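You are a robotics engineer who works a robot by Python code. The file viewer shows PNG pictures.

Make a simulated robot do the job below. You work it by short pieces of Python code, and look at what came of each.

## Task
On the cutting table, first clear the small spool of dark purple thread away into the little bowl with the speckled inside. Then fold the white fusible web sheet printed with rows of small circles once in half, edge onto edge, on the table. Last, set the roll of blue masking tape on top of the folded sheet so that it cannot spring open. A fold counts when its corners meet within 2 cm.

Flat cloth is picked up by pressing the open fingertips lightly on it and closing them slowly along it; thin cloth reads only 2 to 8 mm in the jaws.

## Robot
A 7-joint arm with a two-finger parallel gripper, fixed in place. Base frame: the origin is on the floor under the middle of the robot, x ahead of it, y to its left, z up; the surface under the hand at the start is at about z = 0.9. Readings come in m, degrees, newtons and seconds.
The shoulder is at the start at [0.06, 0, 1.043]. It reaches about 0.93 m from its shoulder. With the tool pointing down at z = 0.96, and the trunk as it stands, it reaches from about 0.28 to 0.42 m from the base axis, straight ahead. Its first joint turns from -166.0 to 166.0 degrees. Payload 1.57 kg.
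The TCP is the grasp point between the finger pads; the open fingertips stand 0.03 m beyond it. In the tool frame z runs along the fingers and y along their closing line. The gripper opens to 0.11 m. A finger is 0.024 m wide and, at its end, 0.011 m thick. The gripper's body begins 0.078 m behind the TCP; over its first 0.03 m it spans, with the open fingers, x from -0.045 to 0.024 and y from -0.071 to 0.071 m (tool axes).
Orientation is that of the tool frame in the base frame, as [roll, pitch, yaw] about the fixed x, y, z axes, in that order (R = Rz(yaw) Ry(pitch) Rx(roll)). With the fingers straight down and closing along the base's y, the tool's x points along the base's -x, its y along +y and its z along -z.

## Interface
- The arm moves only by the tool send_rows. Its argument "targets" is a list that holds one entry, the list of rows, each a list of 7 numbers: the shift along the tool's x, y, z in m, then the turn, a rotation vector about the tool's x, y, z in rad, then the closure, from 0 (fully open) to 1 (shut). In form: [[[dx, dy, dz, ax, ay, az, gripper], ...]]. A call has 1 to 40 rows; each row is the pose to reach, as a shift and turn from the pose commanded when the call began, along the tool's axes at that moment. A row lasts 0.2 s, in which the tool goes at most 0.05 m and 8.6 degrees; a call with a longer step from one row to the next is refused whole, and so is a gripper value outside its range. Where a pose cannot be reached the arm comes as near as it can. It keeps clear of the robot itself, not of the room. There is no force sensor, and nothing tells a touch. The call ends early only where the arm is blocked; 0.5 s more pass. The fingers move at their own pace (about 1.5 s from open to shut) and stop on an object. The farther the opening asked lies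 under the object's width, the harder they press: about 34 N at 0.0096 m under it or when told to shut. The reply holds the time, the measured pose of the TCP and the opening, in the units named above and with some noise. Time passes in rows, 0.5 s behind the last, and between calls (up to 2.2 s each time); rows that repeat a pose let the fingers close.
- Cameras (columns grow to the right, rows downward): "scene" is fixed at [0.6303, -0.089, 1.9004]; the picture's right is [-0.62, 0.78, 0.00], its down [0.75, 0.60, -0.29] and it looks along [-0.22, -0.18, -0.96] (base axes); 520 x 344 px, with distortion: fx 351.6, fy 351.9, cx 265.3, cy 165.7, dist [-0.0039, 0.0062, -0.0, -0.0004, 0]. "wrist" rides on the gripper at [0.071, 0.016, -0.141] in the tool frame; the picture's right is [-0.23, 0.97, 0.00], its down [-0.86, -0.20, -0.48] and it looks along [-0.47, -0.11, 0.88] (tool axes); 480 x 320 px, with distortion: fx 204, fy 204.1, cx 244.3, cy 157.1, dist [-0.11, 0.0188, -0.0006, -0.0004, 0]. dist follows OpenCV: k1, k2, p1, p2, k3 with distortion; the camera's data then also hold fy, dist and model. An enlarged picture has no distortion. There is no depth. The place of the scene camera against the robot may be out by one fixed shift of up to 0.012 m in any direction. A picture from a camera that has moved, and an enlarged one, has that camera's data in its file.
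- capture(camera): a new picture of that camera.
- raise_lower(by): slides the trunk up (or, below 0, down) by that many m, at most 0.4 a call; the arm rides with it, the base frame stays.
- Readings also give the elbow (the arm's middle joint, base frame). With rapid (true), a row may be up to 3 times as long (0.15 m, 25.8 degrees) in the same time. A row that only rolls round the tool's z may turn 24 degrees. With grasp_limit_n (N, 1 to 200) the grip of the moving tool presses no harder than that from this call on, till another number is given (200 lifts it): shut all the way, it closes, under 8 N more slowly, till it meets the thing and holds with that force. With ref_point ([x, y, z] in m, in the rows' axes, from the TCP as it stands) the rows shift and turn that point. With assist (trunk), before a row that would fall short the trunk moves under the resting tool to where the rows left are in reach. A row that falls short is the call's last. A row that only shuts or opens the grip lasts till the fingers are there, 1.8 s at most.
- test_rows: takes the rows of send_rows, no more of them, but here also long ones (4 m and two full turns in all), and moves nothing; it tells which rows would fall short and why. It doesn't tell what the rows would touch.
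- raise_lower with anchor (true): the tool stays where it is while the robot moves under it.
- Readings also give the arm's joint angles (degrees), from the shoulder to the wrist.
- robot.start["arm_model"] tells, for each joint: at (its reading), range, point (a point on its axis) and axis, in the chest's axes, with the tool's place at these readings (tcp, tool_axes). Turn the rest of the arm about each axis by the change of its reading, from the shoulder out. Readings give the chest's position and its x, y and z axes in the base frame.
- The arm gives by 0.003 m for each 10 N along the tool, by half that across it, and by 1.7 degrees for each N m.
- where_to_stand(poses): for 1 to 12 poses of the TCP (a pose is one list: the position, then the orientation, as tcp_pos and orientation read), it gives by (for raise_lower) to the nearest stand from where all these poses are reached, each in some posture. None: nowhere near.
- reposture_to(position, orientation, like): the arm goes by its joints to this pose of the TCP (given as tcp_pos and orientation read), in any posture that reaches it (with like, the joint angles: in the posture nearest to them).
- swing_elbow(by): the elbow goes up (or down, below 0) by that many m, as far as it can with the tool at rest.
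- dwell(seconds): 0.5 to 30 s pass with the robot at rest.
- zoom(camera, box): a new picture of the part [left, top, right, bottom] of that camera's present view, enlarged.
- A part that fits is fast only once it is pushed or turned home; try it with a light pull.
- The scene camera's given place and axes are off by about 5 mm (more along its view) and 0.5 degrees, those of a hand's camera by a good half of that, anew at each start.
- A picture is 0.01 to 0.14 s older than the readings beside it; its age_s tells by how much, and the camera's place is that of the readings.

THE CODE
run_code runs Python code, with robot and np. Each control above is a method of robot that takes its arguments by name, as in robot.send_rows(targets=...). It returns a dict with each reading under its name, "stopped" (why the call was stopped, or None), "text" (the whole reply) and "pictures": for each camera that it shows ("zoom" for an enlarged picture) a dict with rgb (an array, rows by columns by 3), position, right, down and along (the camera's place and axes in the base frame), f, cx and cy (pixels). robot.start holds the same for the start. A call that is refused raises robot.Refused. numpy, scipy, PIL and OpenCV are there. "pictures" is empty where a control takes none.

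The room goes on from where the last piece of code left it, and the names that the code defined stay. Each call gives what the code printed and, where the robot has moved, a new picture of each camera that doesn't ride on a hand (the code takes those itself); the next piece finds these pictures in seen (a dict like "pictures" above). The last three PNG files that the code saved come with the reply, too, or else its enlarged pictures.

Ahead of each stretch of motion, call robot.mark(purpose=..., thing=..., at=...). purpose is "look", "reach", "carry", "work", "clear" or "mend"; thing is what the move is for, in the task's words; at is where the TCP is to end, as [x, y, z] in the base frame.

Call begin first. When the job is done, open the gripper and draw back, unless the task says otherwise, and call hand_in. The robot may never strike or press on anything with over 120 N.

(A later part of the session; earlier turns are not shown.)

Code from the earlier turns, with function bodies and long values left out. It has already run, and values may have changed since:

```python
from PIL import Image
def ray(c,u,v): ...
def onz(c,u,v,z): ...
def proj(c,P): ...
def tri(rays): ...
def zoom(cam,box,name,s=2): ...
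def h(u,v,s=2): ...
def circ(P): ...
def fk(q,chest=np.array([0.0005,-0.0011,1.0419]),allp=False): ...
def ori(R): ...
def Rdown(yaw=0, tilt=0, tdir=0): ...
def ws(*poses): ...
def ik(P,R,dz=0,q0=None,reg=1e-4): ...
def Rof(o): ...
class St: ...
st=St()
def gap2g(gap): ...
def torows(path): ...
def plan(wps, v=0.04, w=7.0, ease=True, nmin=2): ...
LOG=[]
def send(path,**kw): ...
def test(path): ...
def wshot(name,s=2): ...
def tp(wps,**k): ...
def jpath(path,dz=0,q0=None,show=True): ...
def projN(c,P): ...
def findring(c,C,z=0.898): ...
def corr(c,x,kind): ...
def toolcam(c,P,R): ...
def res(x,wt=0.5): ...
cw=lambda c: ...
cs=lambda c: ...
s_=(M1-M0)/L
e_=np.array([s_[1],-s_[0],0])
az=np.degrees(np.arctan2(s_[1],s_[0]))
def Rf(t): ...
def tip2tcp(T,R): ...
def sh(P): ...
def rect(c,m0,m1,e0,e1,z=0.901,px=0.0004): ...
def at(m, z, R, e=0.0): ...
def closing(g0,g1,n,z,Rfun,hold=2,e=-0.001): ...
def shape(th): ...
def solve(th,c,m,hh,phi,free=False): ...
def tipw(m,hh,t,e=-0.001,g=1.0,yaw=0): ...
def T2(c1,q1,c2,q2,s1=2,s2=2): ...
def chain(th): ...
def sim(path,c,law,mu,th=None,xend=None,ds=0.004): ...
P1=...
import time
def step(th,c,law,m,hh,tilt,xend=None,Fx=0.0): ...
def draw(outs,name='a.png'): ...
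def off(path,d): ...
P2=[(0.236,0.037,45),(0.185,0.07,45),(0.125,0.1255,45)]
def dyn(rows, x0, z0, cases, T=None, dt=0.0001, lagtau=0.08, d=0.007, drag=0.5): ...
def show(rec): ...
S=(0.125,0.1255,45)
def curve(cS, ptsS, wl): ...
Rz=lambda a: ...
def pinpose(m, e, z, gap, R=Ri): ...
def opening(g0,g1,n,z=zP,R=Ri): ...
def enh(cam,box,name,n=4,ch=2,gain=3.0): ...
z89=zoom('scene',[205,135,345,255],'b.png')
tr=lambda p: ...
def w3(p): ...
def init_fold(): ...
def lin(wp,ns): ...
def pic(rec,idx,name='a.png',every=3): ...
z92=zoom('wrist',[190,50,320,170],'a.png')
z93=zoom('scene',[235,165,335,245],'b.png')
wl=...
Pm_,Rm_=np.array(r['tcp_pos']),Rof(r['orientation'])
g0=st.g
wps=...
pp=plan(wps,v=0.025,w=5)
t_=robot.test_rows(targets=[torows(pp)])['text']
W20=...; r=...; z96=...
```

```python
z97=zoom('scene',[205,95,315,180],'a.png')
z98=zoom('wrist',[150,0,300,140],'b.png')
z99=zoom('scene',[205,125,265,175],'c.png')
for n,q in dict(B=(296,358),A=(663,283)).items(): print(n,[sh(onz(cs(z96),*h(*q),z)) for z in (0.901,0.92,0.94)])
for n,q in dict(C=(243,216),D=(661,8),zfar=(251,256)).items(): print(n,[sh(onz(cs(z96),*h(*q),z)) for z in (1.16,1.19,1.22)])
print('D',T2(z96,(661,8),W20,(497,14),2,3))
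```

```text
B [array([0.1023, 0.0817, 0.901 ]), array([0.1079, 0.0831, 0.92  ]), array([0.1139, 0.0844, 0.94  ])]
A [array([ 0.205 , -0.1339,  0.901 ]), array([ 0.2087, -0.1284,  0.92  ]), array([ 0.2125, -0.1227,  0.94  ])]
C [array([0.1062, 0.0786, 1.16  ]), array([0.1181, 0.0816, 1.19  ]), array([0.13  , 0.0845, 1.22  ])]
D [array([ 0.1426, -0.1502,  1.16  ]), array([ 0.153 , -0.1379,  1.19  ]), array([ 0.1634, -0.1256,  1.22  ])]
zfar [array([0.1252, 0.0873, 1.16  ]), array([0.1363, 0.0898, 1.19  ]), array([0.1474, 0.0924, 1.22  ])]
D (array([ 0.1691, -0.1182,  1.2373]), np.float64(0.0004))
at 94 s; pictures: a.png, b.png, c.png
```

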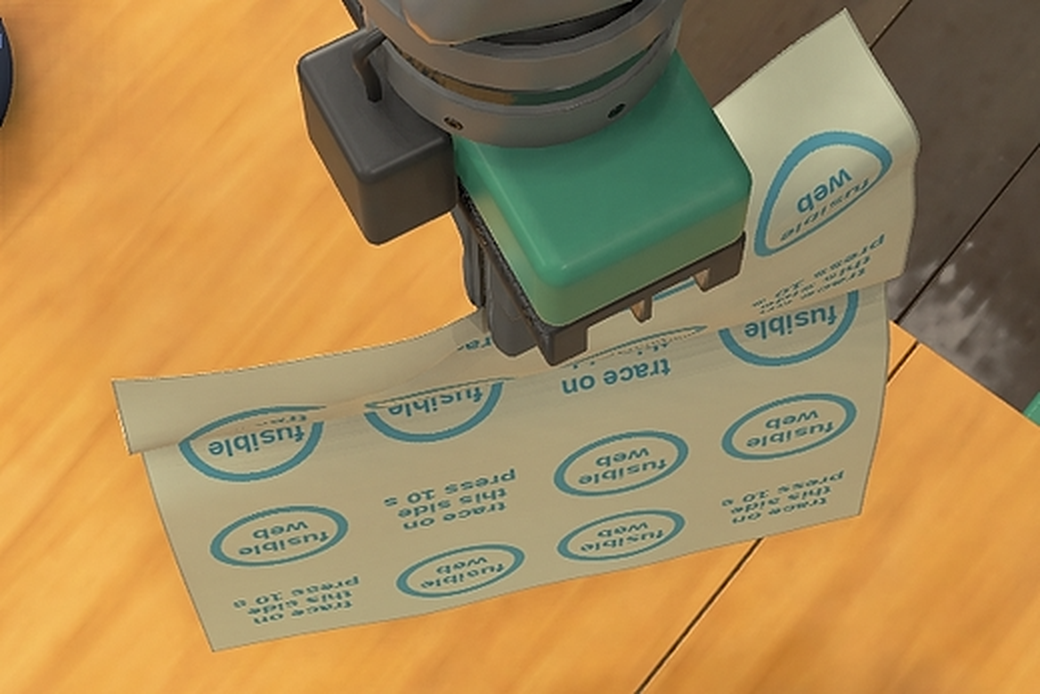

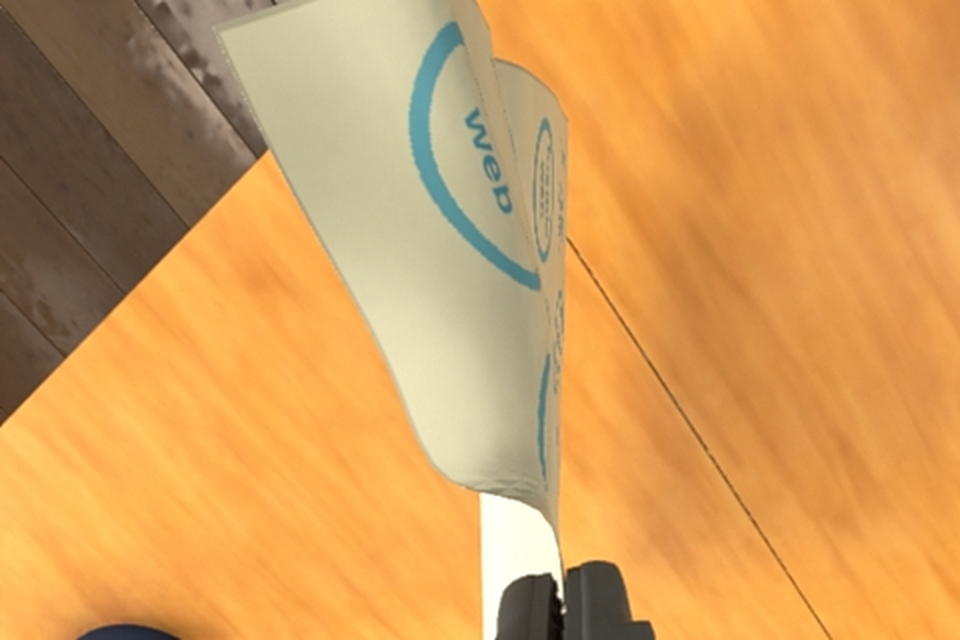

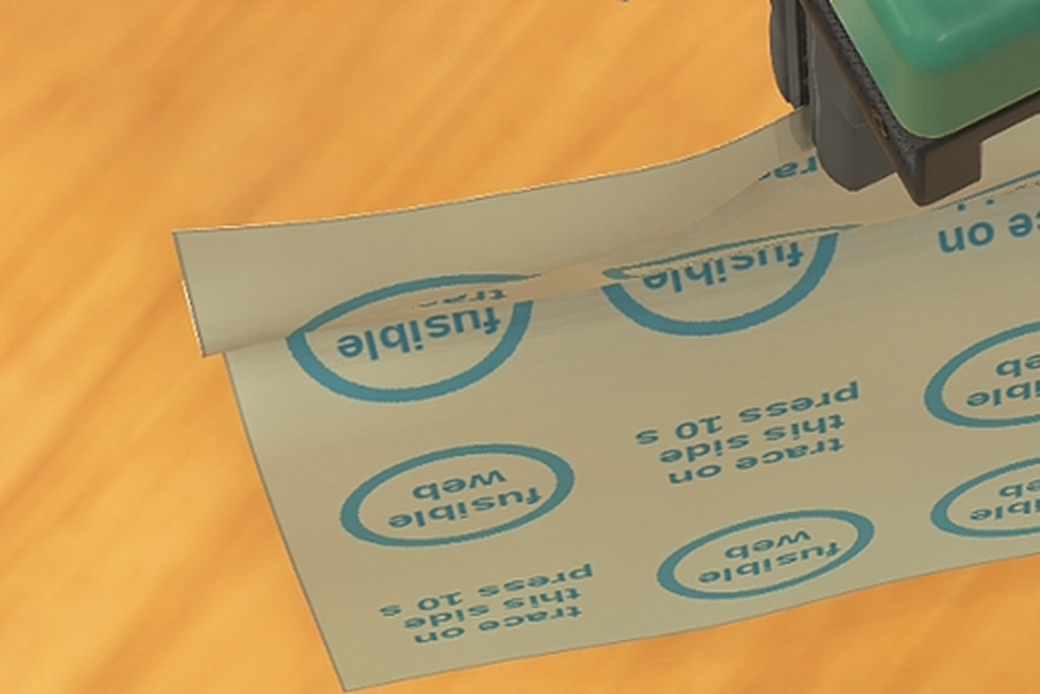

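```python
z100=zoom('wrist',[200,0,270,50],'a.png')
z101=zoom('scene',[275,95,325,165],'b.png')
print('D',T2(z97,(847,8),z98,(214,28)))
print('A',T2(z97,(861,514),z98,(567,120)))
curve(z97,[(886,295),(888,340),(886,390),(875,450)],[(z98,[(490,58),(520,66),(550,88),(562,105),(567,120)])])
print('c4r1',T2(z97,(790,426),z98,(545,190)))
```

```text
D (array([ 0.1704, -0.1156,  1.2448]), np.float64(0.0))
A (array([ 0.2175, -0.123 ,  0.9341]), np.float64(0.0004))
(886, 295) [ 0.2059 -0.1162  1.1238] 0.0
(888, 340) [ 0.2071 -0.1221  1.0815] 0.0
(886, 390) [ 0.2108 -0.1236  1.0436] 0.0
(875, 450) [ 0.2156 -0.1211  1.0013] 0.0
c4r1 (array([ 0.1991, -0.0967,  1.0296]), np.float64(0.0007))
at 94 s; pictures: a.png, b.png
```

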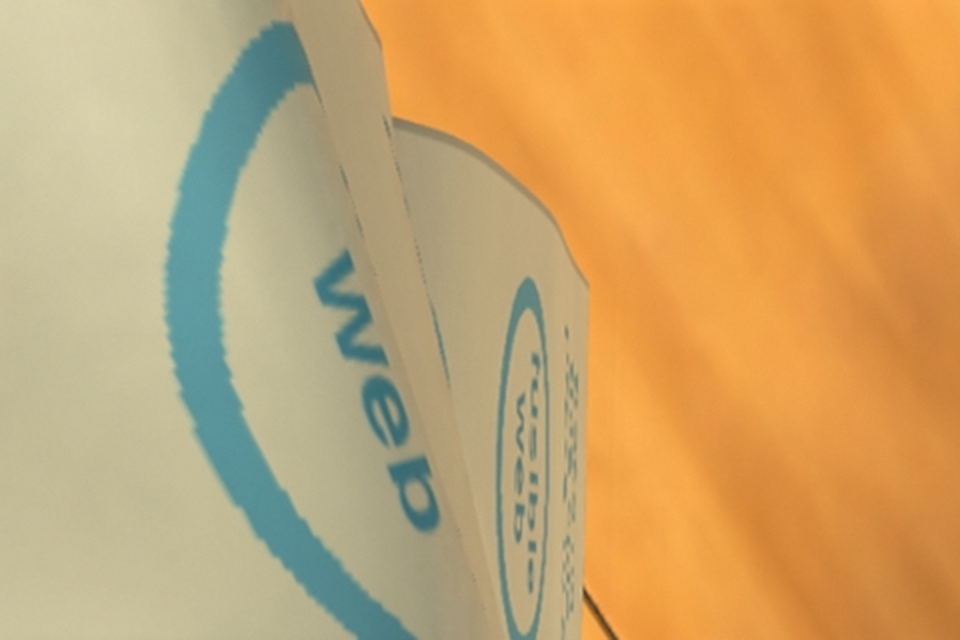

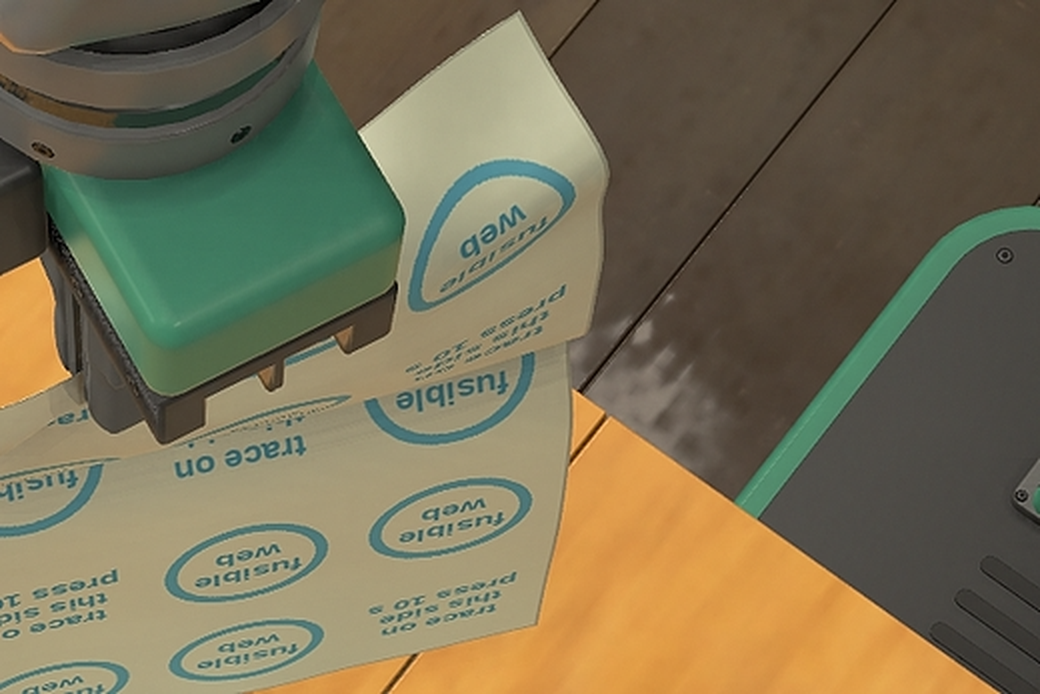

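```python
def dynp(rows,X,Z,R0,cs_,ty,mu,a=0.01905,T=None,dt=1e-4,lagtau=0.1,drag=1.0,release=None,visc=0.01,dtrow=0.2):
    # elastic-plastic chain; R0: rest angles (n,N) incl. clamp hinge; returns records
    rows=np.array(rows,float);tt=np.arange(len(rows))*dtrow;T=T or tt[-1]+1.0
    X=X.copy();Z=Z.copy();R0=R0.copy();n,N=R0.shape;VX=np.zeros_like(X);VZ=np.zeros_like(X)
    B=(9.81*np.array(cs_)**3/a**2)[:,None];mu=np.array(mu)[:,None];ty=np.radians(ty)[:,None]
    ms=np.ones(N+1);ms[-1]=0.5;ks=4e6;p=rows[0].copy();rec=[];dprev=None
    for i in range(int(T/dt)):
        t=i*dt;held=release is None or t<release
        if i%10==0: tg=np.array([np.interp(t,tt,rows[:,k]) for k in range(3)])
        v=(tg-p)/lagtau;p=p+v*dt;tl=np.radians(p[2])
        if held: X[:,0]=p[0];Z[:,0]=p[1];VX[:,0]=v[0];VZ[:,0]=v[1]
        dx=np.diff(X);dz=np.diff(Z);l=np.hypot(dx,dz);ux=dx/l;uz=dz/l;th=np.arctan2(dz,dx)
        f=ks*(l-a)+200*(np.diff(VX)*ux+np.diff(VZ)*uz)
        dd=np.diff(np.c_[np.full(n,-np.pi/2-tl),th])
        if dprev is None: dd=(dd+np.pi)%(2*np.pi)-np.pi;rate=0*dd
        else: inc=(dd-dprev+np.pi)%(2*np.pi)-np.pi;dd=dprev+inc;rate=inc/dt
        dprev=dd
        R0=np.clip(R0,dd-ty,dd+ty)
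        M=B*(dd-R0+visc*rate+20*np.sign(dd)*np.maximum(np.abs(dd)-3.0,0))
        if not held: M[:,0]=0
        Q=(M-np.c_[M[:,1:],np.zeros(n)])/l
        fx=f*ux-Q*uz;fz=f*uz+Q*ux
        FX=np.zeros_like(X);FZ=np.zeros_like(X);FX[:,:-1]+=fx;FX[:,1:]-=fx;FZ[:,:-1]+=fz;FZ[:,1:]-=fz
        Nn=np.where(Z<0,np.maximum(-1e5*Z-400*VZ,0),0)
        VX+=dt*(FX/ms-drag*VX);VZ+=dt*((FZ+Nn)/ms-9.81-drag*VZ)
        VX=np.sign(VX)*np.maximum(np.abs(VX)-mu*Nn/ms*dt,0)
        X+=dt*VX;Z+=dt*VZ
        if i%1000==0: rec.append((X.copy(),Z.copy()))
    rec.append((X.copy(),Z.copy()));return rec,R0,dd
cases=[(c,y,m) for c in (0.027,0.033,0.04) for y in (35,55,75) for m in (0.08,0.2,0.4)]
CS,TY,MU=[np.array(x,float) for x in zip(*cases)];n=len(cases);a2=0.01905
# replay of the first fold: grip at row 3, valley set
N=13;X=np.tile(0.069+a2*np.arange(N+1),(n,1));Z=np.zeros_like(X);R0=np.zeros((n,N));R0[:,0]=np.radians(140-TY)
def resamp(path,v):
    path=np.array(path,float);d=np.r_[0,np.cumsum(np.hypot(np.diff(path[:,0]),np.diff(path[:,1])))];ss=np.linspace(0,d[-1],int(d[-1]/v)+2)
    return [tuple(x) for x in np.c_[[np.interp(ss,d,path[:,k]) for k in range(3)]].T]
t0=time.time()
rec,R1,dd=dynp(resamp(P1,0.015),X,Z,R0,CS,TY,MU);X1,Z1=rec[-1]
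rec,R2,dd=dynp(resamp(P2,0.012),X1,Z1,R1,CS,TY,MU);X2,Z2=rec[-1]
rec,R3,dd3=dynp([S,(0.198,0.074,48),(0.228,0.028,45)],X2,Z2,R2,CS,TY,MU);X3,Z3=rec[-1]
for j,cse in enumerate(cases): print(cse,'slow end',X1[j,-1].round(3),'hang end',X2[j,-1].round(3),'brisk end',X3[j,-1].round(3),'tip',X3[j].min().round(3),np.degrees(dd3[j,2:8]).round())
print('seen 0.468, 0.271, 0.287, tip 0.137',time.time()-t0)
```

```text
(0.027, 35, 0.08) slow end 0.393 hang end 0.271 brisk end 0.321 tip 0.168 [-33.  51.  77.  89.   2.  -1.]
(0.027, 35, 0.2) slow end 0.327 hang end 0.278 brisk end 0.302 tip 0.15 [-32. -28.  56. 151.   1.  -0.]
(0.027, 35, 0.4) slow end 0.324 hang end 0.285 brisk end 0.295 tip 0.142 [-16. -21.  39. 154.   1.  -0.]
(0.027, 55, 0.08) slow end 0.466 hang end 0.276 brisk end 0.309 tip 0.156 [-29.  -7.  15. 172.   2.  -1.]
(0.027, 55, 0.2) slow end 0.327 hang end 0.279 brisk end 0.305 tip 0.153 [-32. -21.  72. 134.   1.  -1.]
(0.027, 55, 0.4) slow end 0.324 hang end 0.283 brisk end 0.283 tip 0.143 [-28. -19.  24. 113.  68.   1.]
(0.027, 75, 0.08) slow end 0.466 hang end 0.273 brisk end 0.304 tip 0.151 [-30. -12.  24. 167.   2.  -1.]
(0.027, 75, 0.2) slow end 0.324 hang end 0.279 brisk end 0.279 tip 0.145 [-40. -31.  41.  54. 124.   2.]
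(0.027, 75, 0.4) slow end 0.321 hang end 0.283 brisk end 0.283 tip 0.141 [-21. -14.   9. 124.  64.   2.]
(0.033, 35, 0.08) slow end 0.468 hang end 0.281 brisk end 0.298 tip 0.146 [-25. -11.  12. 173.   2.  -1.]
(0.033, 35, 0.2) slow end 0.343 hang end 0.271 brisk end 0.334 tip 0.162 [-25.   4. 172.   1.   0.  -1.]
(0.033, 35, 0.4) slow end 0.328 hang end 0.285 brisk end 0.285 tip 0.145 [-23. -19.  72.  74.  67.   1.]
(0.033, 55, 0.08) slow end 0.469 hang end 0.282 brisk end 0.308 tip 0.155 [-37. -14.  54. 147.   2.  -1.]
(0.033, 55, 0.2) slow end 0.338 hang end 0.278 brisk end 0.334 tip 0.163 [-18.  13. 164.   3.  -1.  -0.]
(0.033, 55, 0.4) slow end 0.327 hang end 0.289 brisk end 0.289 tip 0.144 [-21. -12.  67.  86.  53.   2.]
(0.033, 75, 0.08) slow end 0.466 hang end 0.28 brisk end 0.331 tip 0.161 [-14.  25. 143.  17.  -0.  -0.]
(0.033, 75, 0.2) slow end 0.328 hang end 0.284 brisk end 0.284 tip 0.145 [-26.  -6.  56.  79.  70.   3.]
(0.033, 75, 0.4) slow end 0.324 hang end 0.291 brisk end 0.291 tip 0.145 [-25.  -5.  52. 101.  48.   2.]
(0.04, 35, 0.08) slow end 0.472 hang end 0.294 brisk end 0.332 tip 0.163 [-14.  18. 144.  27.  -1.  -0.]
(0.04, 35, 0.2) slow end 0.47 hang end 0.297 brisk end 0.298 tip 0.145 [-23.  -8.  50. 139.   3.  -1.]
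(0.04, 35, 0.4) slow end 0.333 hang end 0.273 brisk end 0.275 tip 0.141 [-24. -17.  91.  13. 111.   3.]
(0.04, 55, 0.08) slow end 0.471 hang end 0.292 brisk end 0.367 tip 0.178 [  7. 143.  22.  -2.  -0.   0.]
(0.04, 55, 0.2) slow end 0.469 hang end 0.296 brisk end 0.298 tip 0.146 [-27.  -6.  29. 147.  18.   0.]
(0.04, 55, 0.4) slow end 0.331 hang end 0.291 brisk end 0.291 tip 0.147 [-17.  -3.  83.  62.  53.   6.]
(0.04, 75, 0.08) slow end 0.468 hang end 0.286 brisk end 0.371 tip 0.18 [ 26. 140.   6.  -2.  -1.   0.]
(0.04, 75, 0.2) slow end 0.466 hang end 0.293 brisk end 0.293 tip 0.144 [-25.   4.  39. 118.  35.   2.]
(0.04, 75, 0.4) slow end 0.328 hang end 0.295 brisk end 0.295 tip 0.148 [-21.   7.  67.  86.  41.   3.]
seen 0.468, 0.271, 0.287, tip 0.137 14.937535762786865
at 94 s; pictures: none, as the robot has not moved
```

```python
cases=[(0.027,55,0.08),(0.027,75,0.08),(0.027,45,0.12),(0.033,35,0.08),(0.033,55,0.08),(0.033,55,0.13),(0.033,45,0.15),(0.04,35,0.2),(0.04,55,0.2),(0.04,75,0.2),(0.037,55,0.16),(0.045,55,0.3)]
CS,TY,MU=[np.array(x,float) for x in zip(*cases)];n=len(cases);N=15
X=np.full((n,N+1),0.175);Z=np.tile(0.308-a2*np.arange(N+1),(n,1));R0=np.zeros((n,N));R0[:,7]=np.radians(160-TY);R0[:,1]=-np.radians(TY*0.9);R0[:,2]=np.radians(TY*0.4)
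X=X+0.0005*np.sin(np.arange(N+1))
rec,Rh,ddh=dynp([(0.175,0.308,0)]*2,X,Z,R0,CS,TY,MU,T=2.5,drag=5);Xh,Zh=rec[-1]
print('hang: kink',np.degrees(ddh[:,7]).round(),'rest',np.degrees(Rh[:,7]).round(),'tail',Xh[:,-1].round(3),Zh[:,-1].round(3))
def report(rec,dd):
    X,Z=rec[-1]
    for j in range(n):
        k=int(np.argmin(dd[j,2:]))+3
        print(f"{'F' if X[j].max()>max(X[j,0],X[j,-1])+0.07 else '-'} row{k} d={X[j,0]-a2-X[j,-1]:+.3f} H={Z[j].max():.3f}",end=' | ' if j%4<3 else '\n')
lay=[(0.175,0.308,0),(0.20,0.288,0),(0.235,0.255,0),(0.27,0.22,-3),(0.30,0.185,-10),(0.315,0.15,-20)]
rec,RL,ddL=dynp(lay,Xh,Zh,Rh,CS,TY,MU,T=2.5);XL,ZL=rec[-1];print('laid tail',XL[:,-1].round(3),'rest',np.degrees(RL[:,7]).round())
pic(rec,[0,3,4,5,8,11],'a.png',2)
L0=lay[-1]
for name,rows in dict(slow=resamp([L0,(0.26,0.11,-35),(0.20,0.06,-35),(0.165,0.02,-35)],0.02),
                      normal=resamp([L0,(0.26,0.11,-35),(0.20,0.06,-35),(0.165,0.02,-35)],0.048),
                      rapid=[L0,(0.235,0.095,-33),(0.175,0.025,-35),(0.17,0.02,-35)]).items():
    tr_=len(rows)*0.2+0.8
    rec,R4,dd4=dynp(rows,XL,ZL,RL,CS,TY,MU,T=tr_+1.5,release=tr_);print(name);report(rec,dd4)
pic(rec,[0,3,4,5,8,11],'b.png',1)
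```

```text
hang: kink [19. 27. 16. 16. 26. 26. 21. 20. 31. 43. 29. 35.] rest [54. 74. 44. 34. 54. 54. 44. 34. 54. 74. 54. 54.] tail [0.175 0.176 0.175 0.175 0.176 0.176 0.175 0.176 0.176 0.177 0.176 0.177] [0.023 0.024 0.023 0.023 0.024 0.024 0.023 0.023 0.025 0.027 0.024 0.026]
laid tail [0.168 0.159 0.187 0.159 0.149 0.175 0.182 0.178 0.182 0.186 0.179 0.181] rest [54. 74. 44. 34. 54. 54. 44. 34. 54. 74. 54. 54.]
slow
- row7 d=+0.263 H=0.006 | - row9 d=+0.259 H=0.012 | F row9 d=-0.033 H=0.008 | - row7 d=+0.259 H=0.013
- row9 d=+0.262 H=0.009 | - row7 d=+0.261 H=0.012 | F row8 d=+0.004 H=0.008 | F row8 d=+0.001 H=0.006
- row7 d=+0.260 H=0.012 | - row7 d=+0.255 H=0.014 | - row3 d=+0.251 H=0.025 | F row9 d=-0.034 H=0.018
normal
F row7 d=+0.041 H=0.007 | - row4 d=+0.158 H=0.015 | F row9 d=-0.035 H=0.007 | F row7 d=+0.041 H=0.007
- row7 d=+0.262 H=0.009 | F row7 d=+0.043 H=0.008 | F row8 d=+0.002 H=0.006 | F row8 d=+0.002 H=0.007
F row7 d=+0.043 H=0.008 | F row6 d=+0.091 H=0.020 | F row7 d=+0.044 H=0.010 | F row9 d=-0.035 H=0.015
rapid
F row7 d=+0.042 H=0.008 | F row7 d=+0.044 H=0.009 | F row9 d=-0.035 H=0.005 | F row7 d=+0.040 H=0.005
F row7 d=+0.042 H=0.007 | F row7 d=+0.042 H=0.007 | F row8 d=+0.002 H=0.006 | F row8 d=+0.002 H=0.010
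F row9 d=-0.032 H=0.017 | F row9 d=-0.035 H=0.013 | F row7 d=+0.043 H=0.007 | F row9 d=-0.035 H=0.017
at 94 s; pictures: a.png, b.png
```

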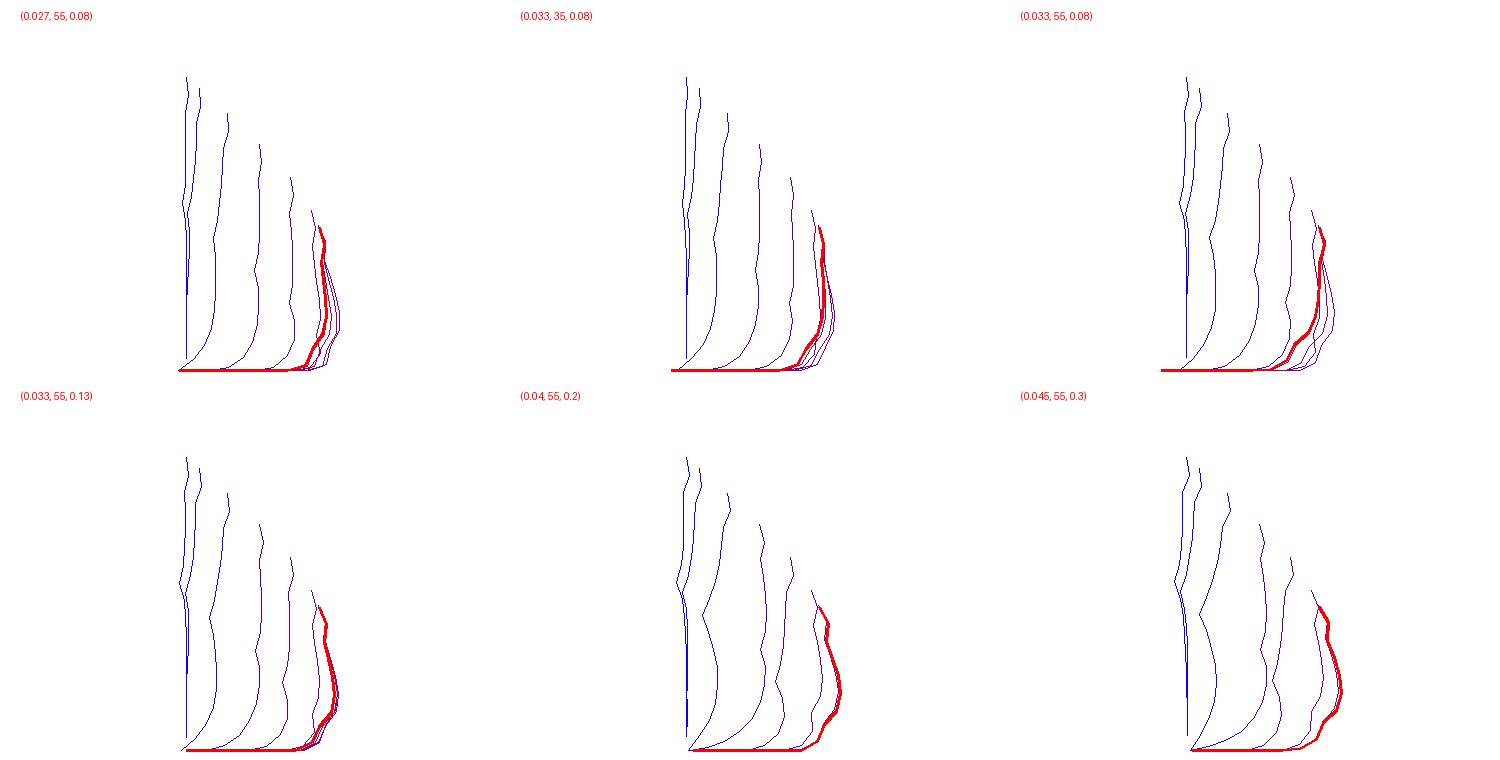

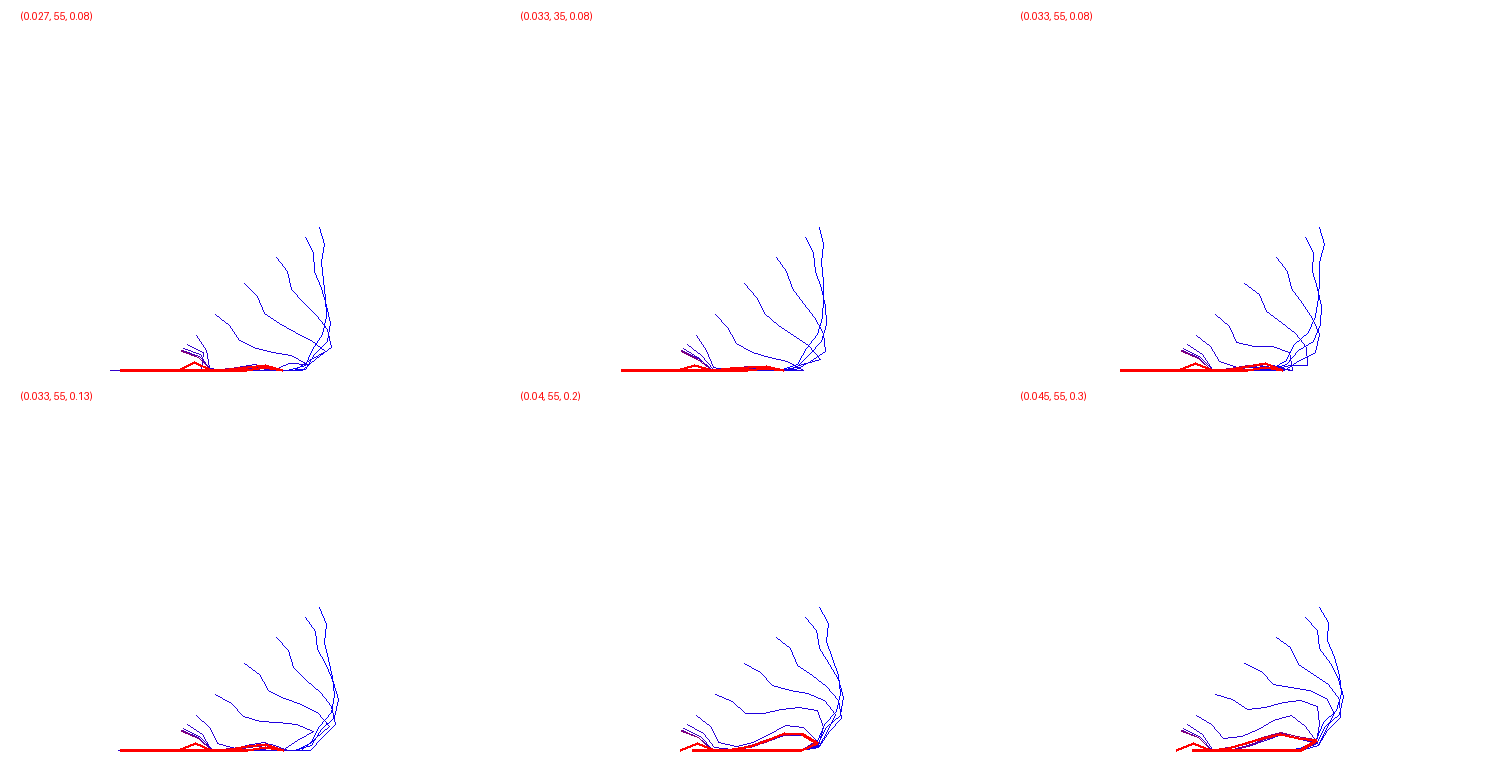

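```python
for name,lay in dict(a=[(0.175,0.308,0),(0.195,0.288,0),(0.22,0.258,0),(0.24,0.225,0)]+resamp([(0.24,0.225,0),(0.275,0.15,8),(0.31,0.075,20),(0.34,0.014,25)],0.022)[1:],
                     b=[(0.175,0.308,0),(0.195,0.288,0),(0.22,0.258,0),(0.24,0.225,0)]+resamp([(0.24,0.225,0),(0.29,0.15,8),(0.325,0.075,20),(0.35,0.014,25)],0.022)[1:]).items():
    tr_=len(lay)*0.2+0.6
    rec,RL,ddL=dynp(lay,Xh,Zh,Rh,CS,TY,MU,T=tr_+1.0,release=tr_);XL,ZL=rec[-1]
    print(name,len(lay),'tail',XL[:,-1].round(3),'tent',ZL[:,7].round(4),'rest',np.degrees(RL[:,7]).round(),'other sets',np.degrees(np.abs(RL[:,3:7]).max(1)).round(),np.degrees(np.abs(RL[:,8:]).max(1)).round())
pic(rec,[0,3,4,5,8,11],'a.png',3)
# second step: both halves hang from the pinched crease (tips at rows 7 and 9)
N=7;up=[(0.19,0.0,0),(0.185,0.03,0),(0.175,0.07,5),(0.165,0.11,15),(0.155,0.15,30),(0.15,0.165,40),(0.15,0.165,40),(0.15,0.165,40),(0.15,0.165,40),(0.15,0.165,40)]
outs={}
for side in (1,-1):
    X=np.tile(0.19+side*a2*np.arange(N+1),(n,1));Z=np.zeros_like(X);R0=np.zeros((n,N));R0[:,0]=side*np.radians(90-TY)
    if side==1: R0[:,5]=np.radians(TY);X[:,6]-=0.008;X[:,7]-=0.016;Z[:,6]=0.0156;Z[:,7]=0.031
    else: X=X;Z=Z+1e-6
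    rec,Ru_,dd=dynp(up,X,Z,R0,CS,TY,MU,drag=3);Xu,Zu=rec[-1];print(side,'hang end',Xu[:,-1].round(3),Zu[:,-1].round(3))
    for name,rows in dict(norm=[(0.15,0.165,40),(0.18,0.148,42),(0.215,0.115,45),(0.25,0.08,45),(0.28,0.045,45),(0.30,0.018,45)],
                          slow=resamp([(0.15,0.165,40),(0.18,0.148,42),(0.215,0.115,45),(0.25,0.08,45),(0.28,0.045,45),(0.30,0.018,45)],0.022)).items():
        rec,R5,dd=dynp(rows,Xu,Zu,Ru_,CS,TY,MU);print('  ',name,rec[-1][0][:,-1].round(3),np.degrees(dd[:,5]).round());outs[side,name]=rec
pic(outs[1,'norm'],[0,3,4,5,8,11],'b.png',2)
```

```text
a 15 tail [0.063 0.065 0.177 0.061 0.063 0.063 0.179 0.184 0.063 0.067 0.063 0.18 ] tent [0.0051 0.0073 0.0016 0.0035 0.0054 0.0054 0.0075 0.0054 0.0072 0.0114
 0.0066 0.009 ] rest [54. 74. 44. 34. 54. 54. 44. 34. 54. 74. 54. 54.] other sets [  0.   0. 128.   0.   0.   0. 127. 114.   0.   0.   0.  57.] [  5.   0. 130.   8.   0.   0.  40.  39.   0.   0.   0.   0.]
b 15 tail [0.073 0.075 0.172 0.071 0.073 0.073 0.147 0.189 0.074 0.078 0.074 0.183] tent [0.005  0.0073 0.0076 0.0035 0.0054 0.0054 0.0072 0.0049 0.0074 0.0124
 0.0066 0.0121] rest [54. 74. 44. 34. 54. 54. 44. 34. 54. 74. 54. 54.] other sets [  0.   0. 128.   1.   0.   0. 132. 131.   0.   0.   0.  71.] [ 3.  0. 48.  6.  0.  0. 15. 22.  0.  0.  0.  0.]
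1 hang end [0.16  0.161 0.159 0.161 0.163 0.163 0.162 0.165 0.165 0.164 0.164 0.166] [0.035 0.039 0.034 0.034 0.038 0.038 0.036 0.035 0.04  0.047 0.039 0.041]
   norm [0.425 0.249 0.36  0.427 0.42  0.357 0.425 0.425 0.256 0.243 0.266 0.249] [ 15. 168.  13.  13.  37.  36.  24.  24. 115. 132.  99. 135.]
   slow [0.425 0.417 0.425 0.427 0.42  0.42  0.424 0.425 0.274 0.243 0.417 0.255] [ 16.  42.   9.  13.  37.  36.  24.  23.  86. 132.  43. 111.]
-1 hang end [0.143 0.144 0.144 0.141 0.136 0.137 0.138 0.131 0.126 0.133 0.131 0.117] [0.033 0.032 0.032 0.033 0.034 0.034 0.033 0.034 0.036 0.034 0.035 0.039]
   norm [0.171 0.171 0.172 0.171 0.17  0.17  0.171 0.17  0.169 0.17  0.17  0.169] [ 0.  0.  0.  0.  0.  0.  0.  0. -0.  0. -0. -1.]
   slow [0.409 0.42  0.339 0.413 0.17  0.17  0.17  0.17  0.169 0.17  0.17  0.169] [ 0.  0. -1.  0.  0.  0.  3.  0. -0.  0. -0. -1.]
at 94 s; pictures: a.png, b.png
```

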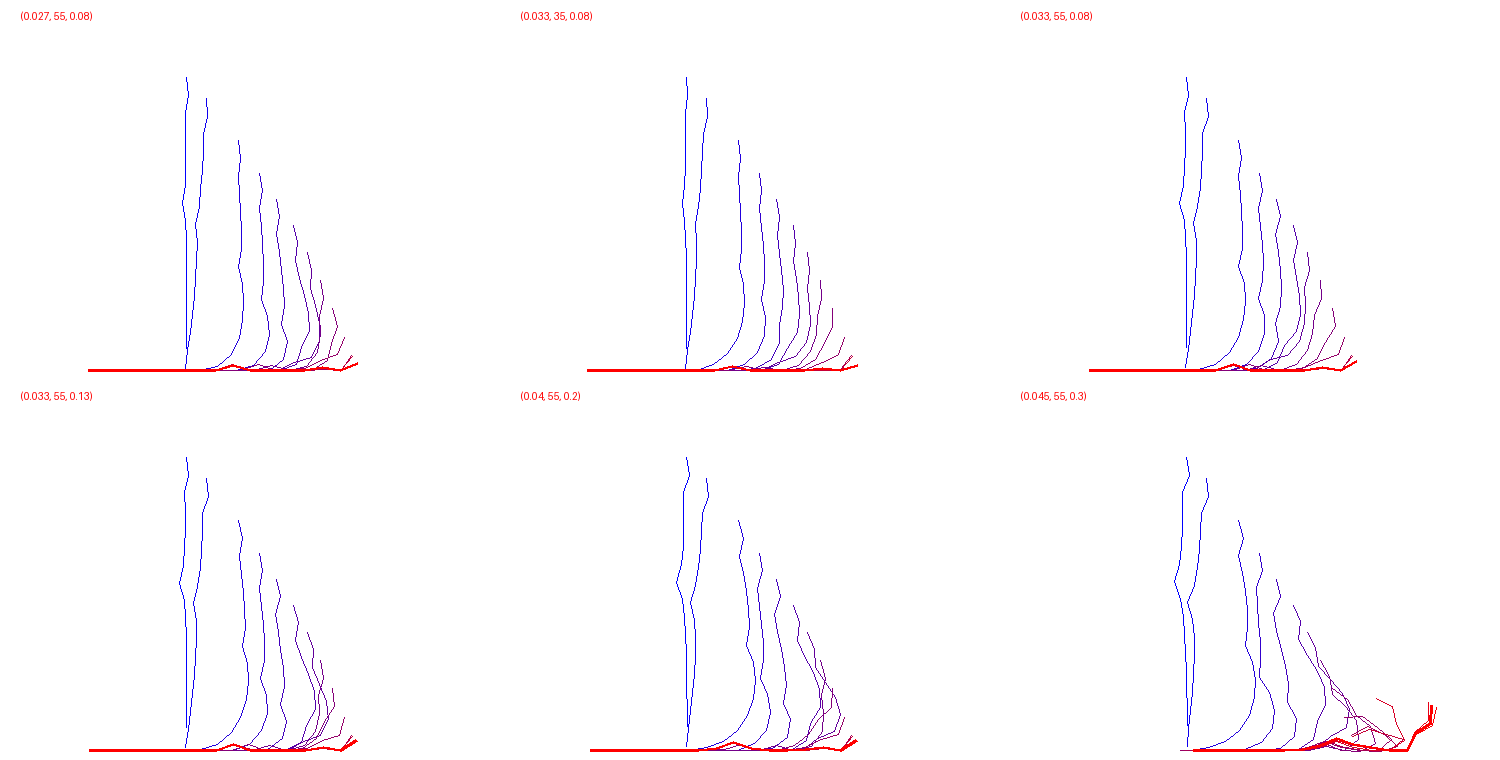

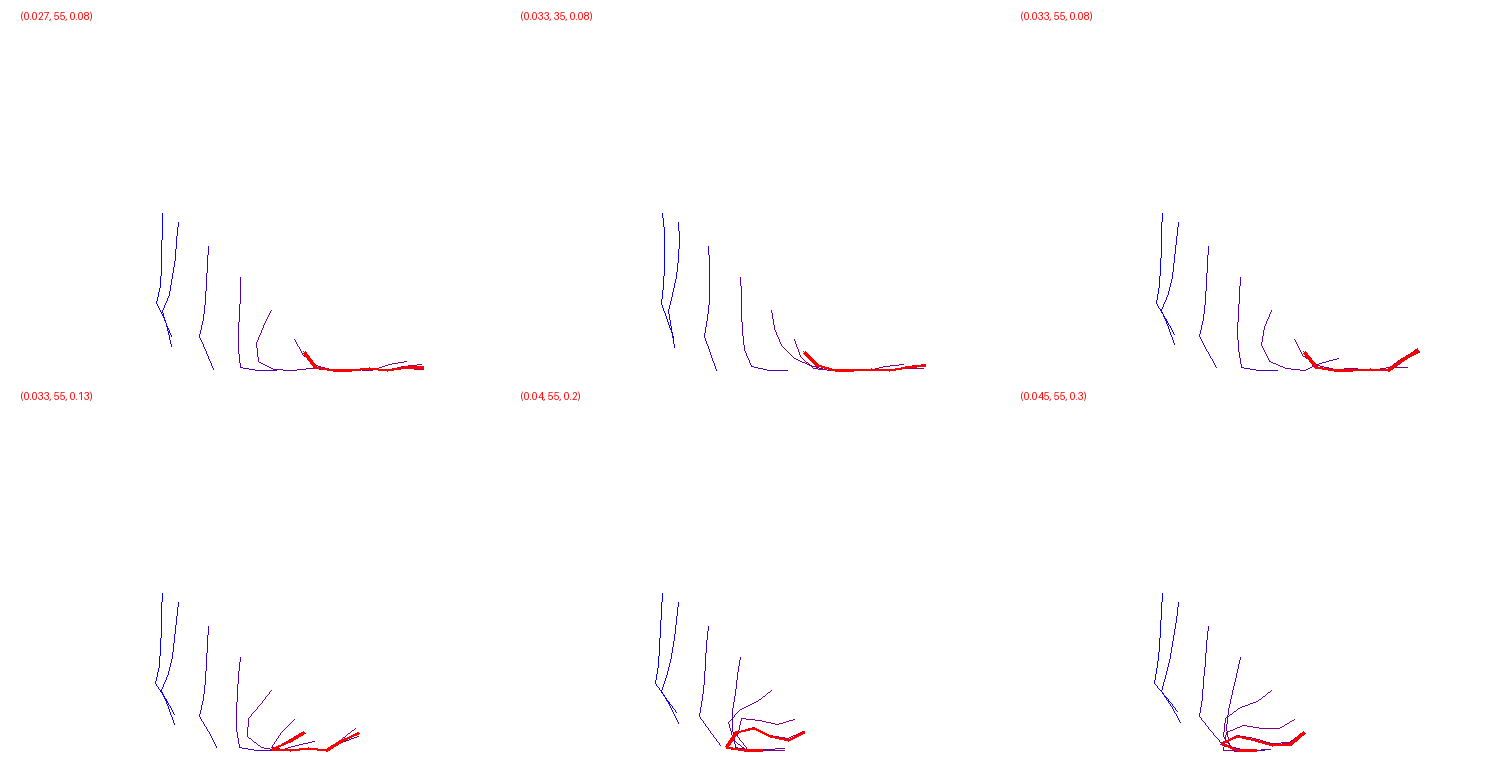

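```python
N=15
lay=[(0.175,0.308,0),(0.16,0.29,0),(0.135,0.262,0),(0.11,0.232,0),(0.085,0.20,3),(0.065,0.17,8),(0.052,0.145,14),(0.048,0.132,18)]
rec,RL,ddL=dynp(lay,Xh,Zh,Rh,CS,TY,MU,T=2.8);XL,ZL=rec[-1];print('tail',XL[:,-1].round(3),'crease at',XL[:,7].round(3),ZL[:,7].round(3))
def report2(rec,dd):
    X,Z=rec[-1]
    for j in range(n):
        k=int(np.argmax(dd[j,2:]))+3
        print(f"row{k} d={X[j,0]+a2-X[j,-1]:+.3f} end={X[j,-1]:.3f}",end=' | ' if j%4<3 else '\n')
L0=lay[-1];P4=[L0,(0.09,0.115,30),(0.135,0.07,35),(0.16,0.02,35)]
for name,rows in dict(slow=resamp(P4,0.02),normal=resamp(P4,0.047)).items():
    tr_=len(rows)*0.2+0.8
    rec,R4,dd4=dynp(rows,XL,ZL,RL,CS,TY,MU,T=tr_+1.2,release=tr_);print(name,len(rows));report2(rec,dd4)
```

```text
tail [0.183 0.182 0.181 0.191 0.188 0.183 0.182 0.179 0.178 0.177 0.181 0.175] crease at [0.031 0.03  0.029 0.039 0.036 0.031 0.03  0.027 0.026 0.025 0.029 0.023] [0.001 0.001 0.002 0.003 0.002 0.002 0.003 0.005 0.004 0.004 0.003 0.005]
slow 10
row8 d=-0.002 end=0.190 | row8 d=-0.006 end=0.190 | row8 d=-0.001 end=0.188 | row7 d=-0.036 end=0.221
row8 d=-0.004 end=0.188 | row8 d=-0.004 end=0.188 | row8 d=-0.002 end=0.186 | row8 d=-0.002 end=0.186
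row8 d=-0.012 end=0.178 | row8 d=-0.008 end=0.184 | row8 d=-0.004 end=0.185 | row8 d=-0.013 end=0.175
normal 5
row8 d=-0.002 end=0.189 | row8 d=-0.007 end=0.192 | row8 d=-0.001 end=0.189 | row8 d=-0.016 end=0.203
row8 d=-0.004 end=0.188 | row8 d=-0.004 end=0.187 | row8 d=-0.002 end=0.187 | row8 d=-0.002 end=0.186
row8 d=-0.010 end=0.179 | row8 d=-0.008 end=0.184 | row8 d=-0.004 end=0.185 | row8 d=-0.013 end=0.175
at 94 s; pictures: none, as the robot has not moved
```

```python
import inspect
print(st.P,st.g)
z=zoom('scene',[100,40,300,200],'a.png')
w=wshot('b.png',2)
```

```text
[ 0.4159 -0.2649  1.2385] 1.0
at 94 s; pictures: a.png, b.png
```

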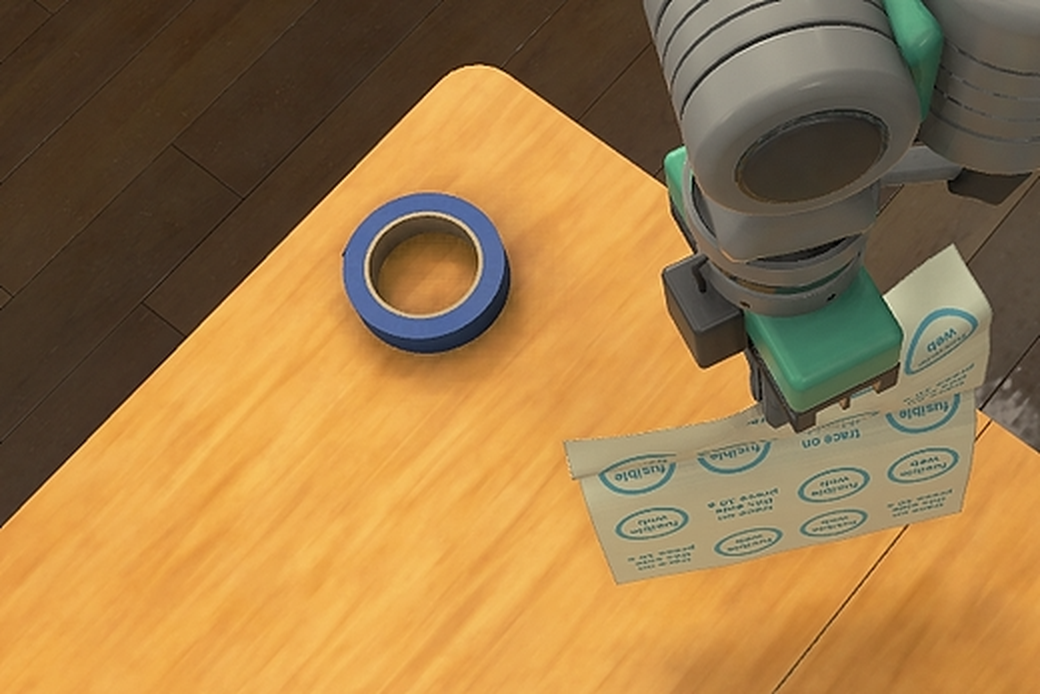

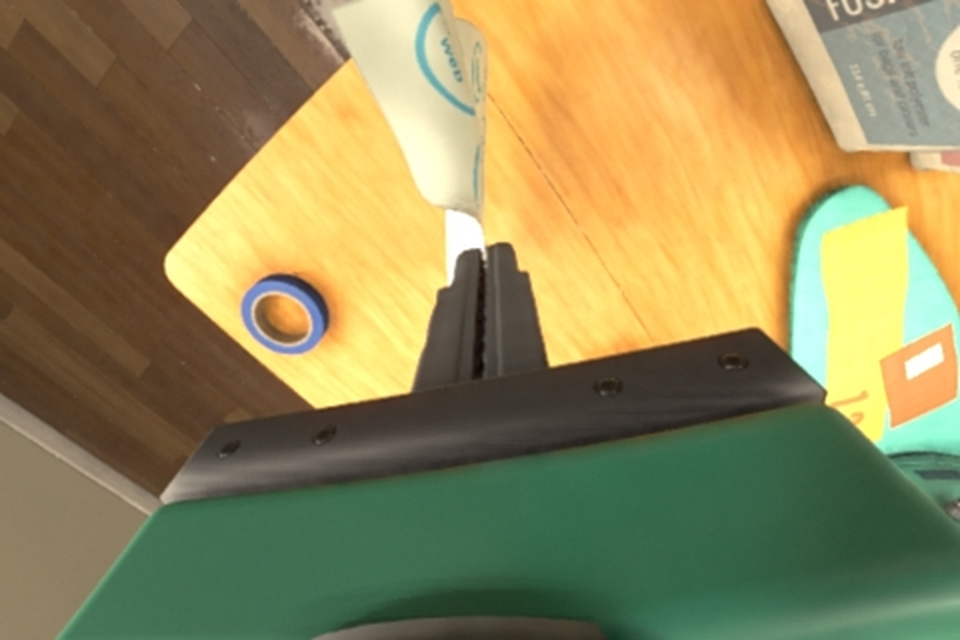

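```python
c=robot.capture(camera='scene')['pictures']['scene']
Image.fromarray(c['rgb']).resize((1040,688),Image.LANCZOS).save('a.png')
for q in [(617,583),(962,512),(566,441),(953,245),(572,478),(991,320)]:
    o,d=ray(cs(z),*h(*q))
    print(q,[np.round(sh(onz(cs(z),*h(*q),zz)),3) for zz in (0.92,0.93,1.2,1.22)])
L=[(0.16,0.29,0,-0.005,0),(0.135,0.262,0,0,6),(0.11,0.232,0,0.003,10),(0.085,0.20,3,0.004,10),(0.065,0.17,8,0.004,10),(0.052,0.145,14,0.004,10),(0.048,0.132,18,0.004,10)]
p=[tipw(0.175,0.308,0,e=-0.008,yaw=-4)]+[tipw(m,hh,t,e=e,yaw=y) for m,hh,t,e,y in L]
test(p)
print(az, s_, e_)
```

```text
(617, 583) [array([0.114, 0.085, 0.92 ]), array([0.117, 0.086, 0.93 ]), array([0.196, 0.104, 1.2  ]), array([0.201, 0.105, 1.22 ])]
(962, 512) [array([ 0.215, -0.127,  0.92 ]), array([ 0.217, -0.124,  0.93 ]), array([ 0.267, -0.047,  1.2  ]), array([ 0.271, -0.041,  1.22 ])]
(566, 441) [array([0.012, 0.054, 0.92 ]), array([0.016, 0.055, 0.93 ]), array([0.123, 0.082, 1.2  ]), array([0.131, 0.084, 1.22 ])]
(953, 245) [array([ 0.058, -0.247,  0.92 ]), array([ 0.061, -0.243,  0.93 ]), array([ 0.155, -0.133,  1.2  ]), array([ 0.162, -0.125,  1.22 ])]
(572, 478) [array([0.036, 0.066, 0.92 ]), array([0.04 , 0.067, 0.93 ]), array([0.14, 0.09, 1.2 ]), array([0.147, 0.092, 1.22 ])]
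(991, 320) [array([ 0.119, -0.232,  0.92 ]), array([ 0.121, -0.228,  0.93 ]), array([ 0.199, -0.122,  1.2  ]), array([ 0.204, -0.114,  1.22 ])]
8 every row is in reach
75.83868160182621 [0.2447 0.9696 0.    ] [ 0.9696 -0.2447  0.    ]
at 94 s; pictures: scene, a.png
```

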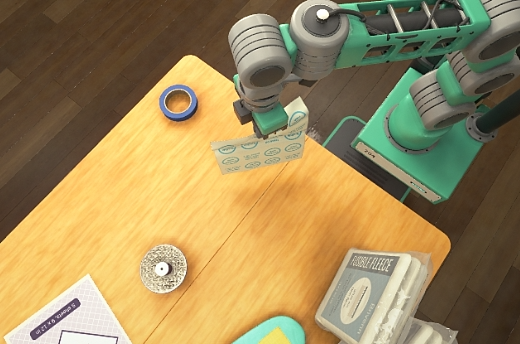

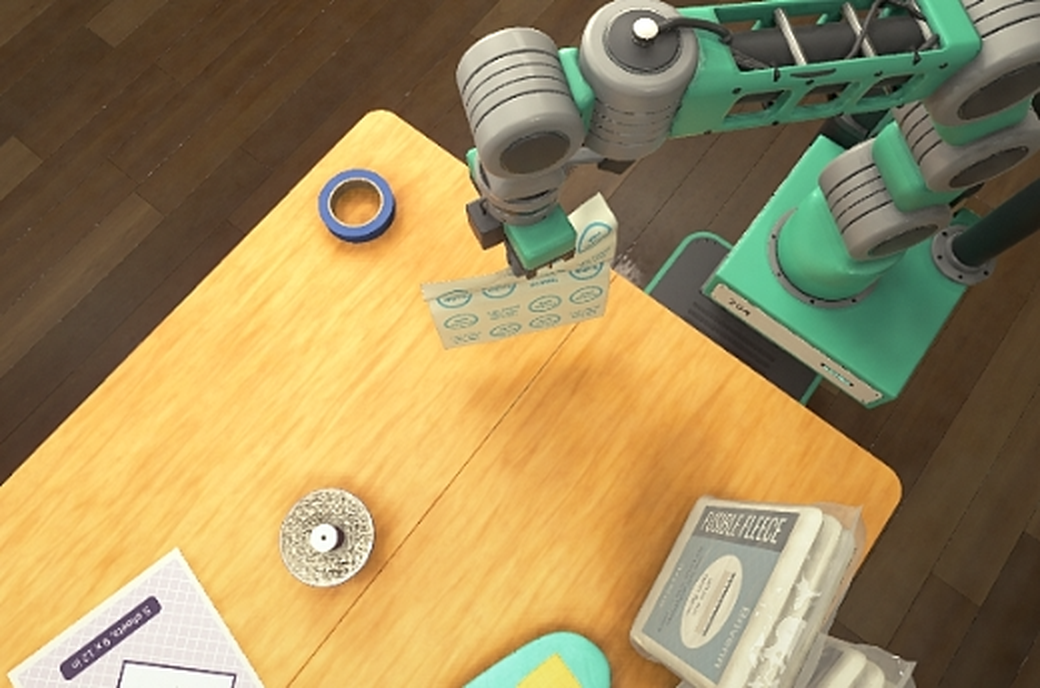

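```python
L=[(0.175,0.309,0,-0.008,-6),(0.175,0.309,0,-0.004,0),(0.172,0.306,0,0.0,6),(0.16,0.29,0,0.003,10),(0.135,0.262,0,0.004,10),(0.11,0.232,0,0.004,10),(0.085,0.20,3,0.004,8),(0.065,0.17,8,0.004,6),(0.052,0.145,14,0.004,5),(0.048,0.132,18,0.004,5)]
p=[tipw(m,hh,t,e=e,yaw=y) for m,hh,t,e,y in L]
test(p)
robot.mark(purpose='work',thing='white fusible web sheet',at=[float(x) for x in p[-1][0]])
r=send(p)
z=zoom('scene',[130,50,330,200],'a.png')
w=wshot('b.png',2)
```

```text
10 every row is in reach
t 96.4 tcp [0.3983, -0.3824, 1.0619] err mm [-1.5 -0.1  0.9] rot err [-0.  -0.2  0.1] gap 0.0017 stopped None q [36.9, 1.6, 30.5, 81.1, 28.0, 54.7, -52.4] trunk [-0.539, 0.051]
at 97 s; pictures: scene, a.png, b.png
```

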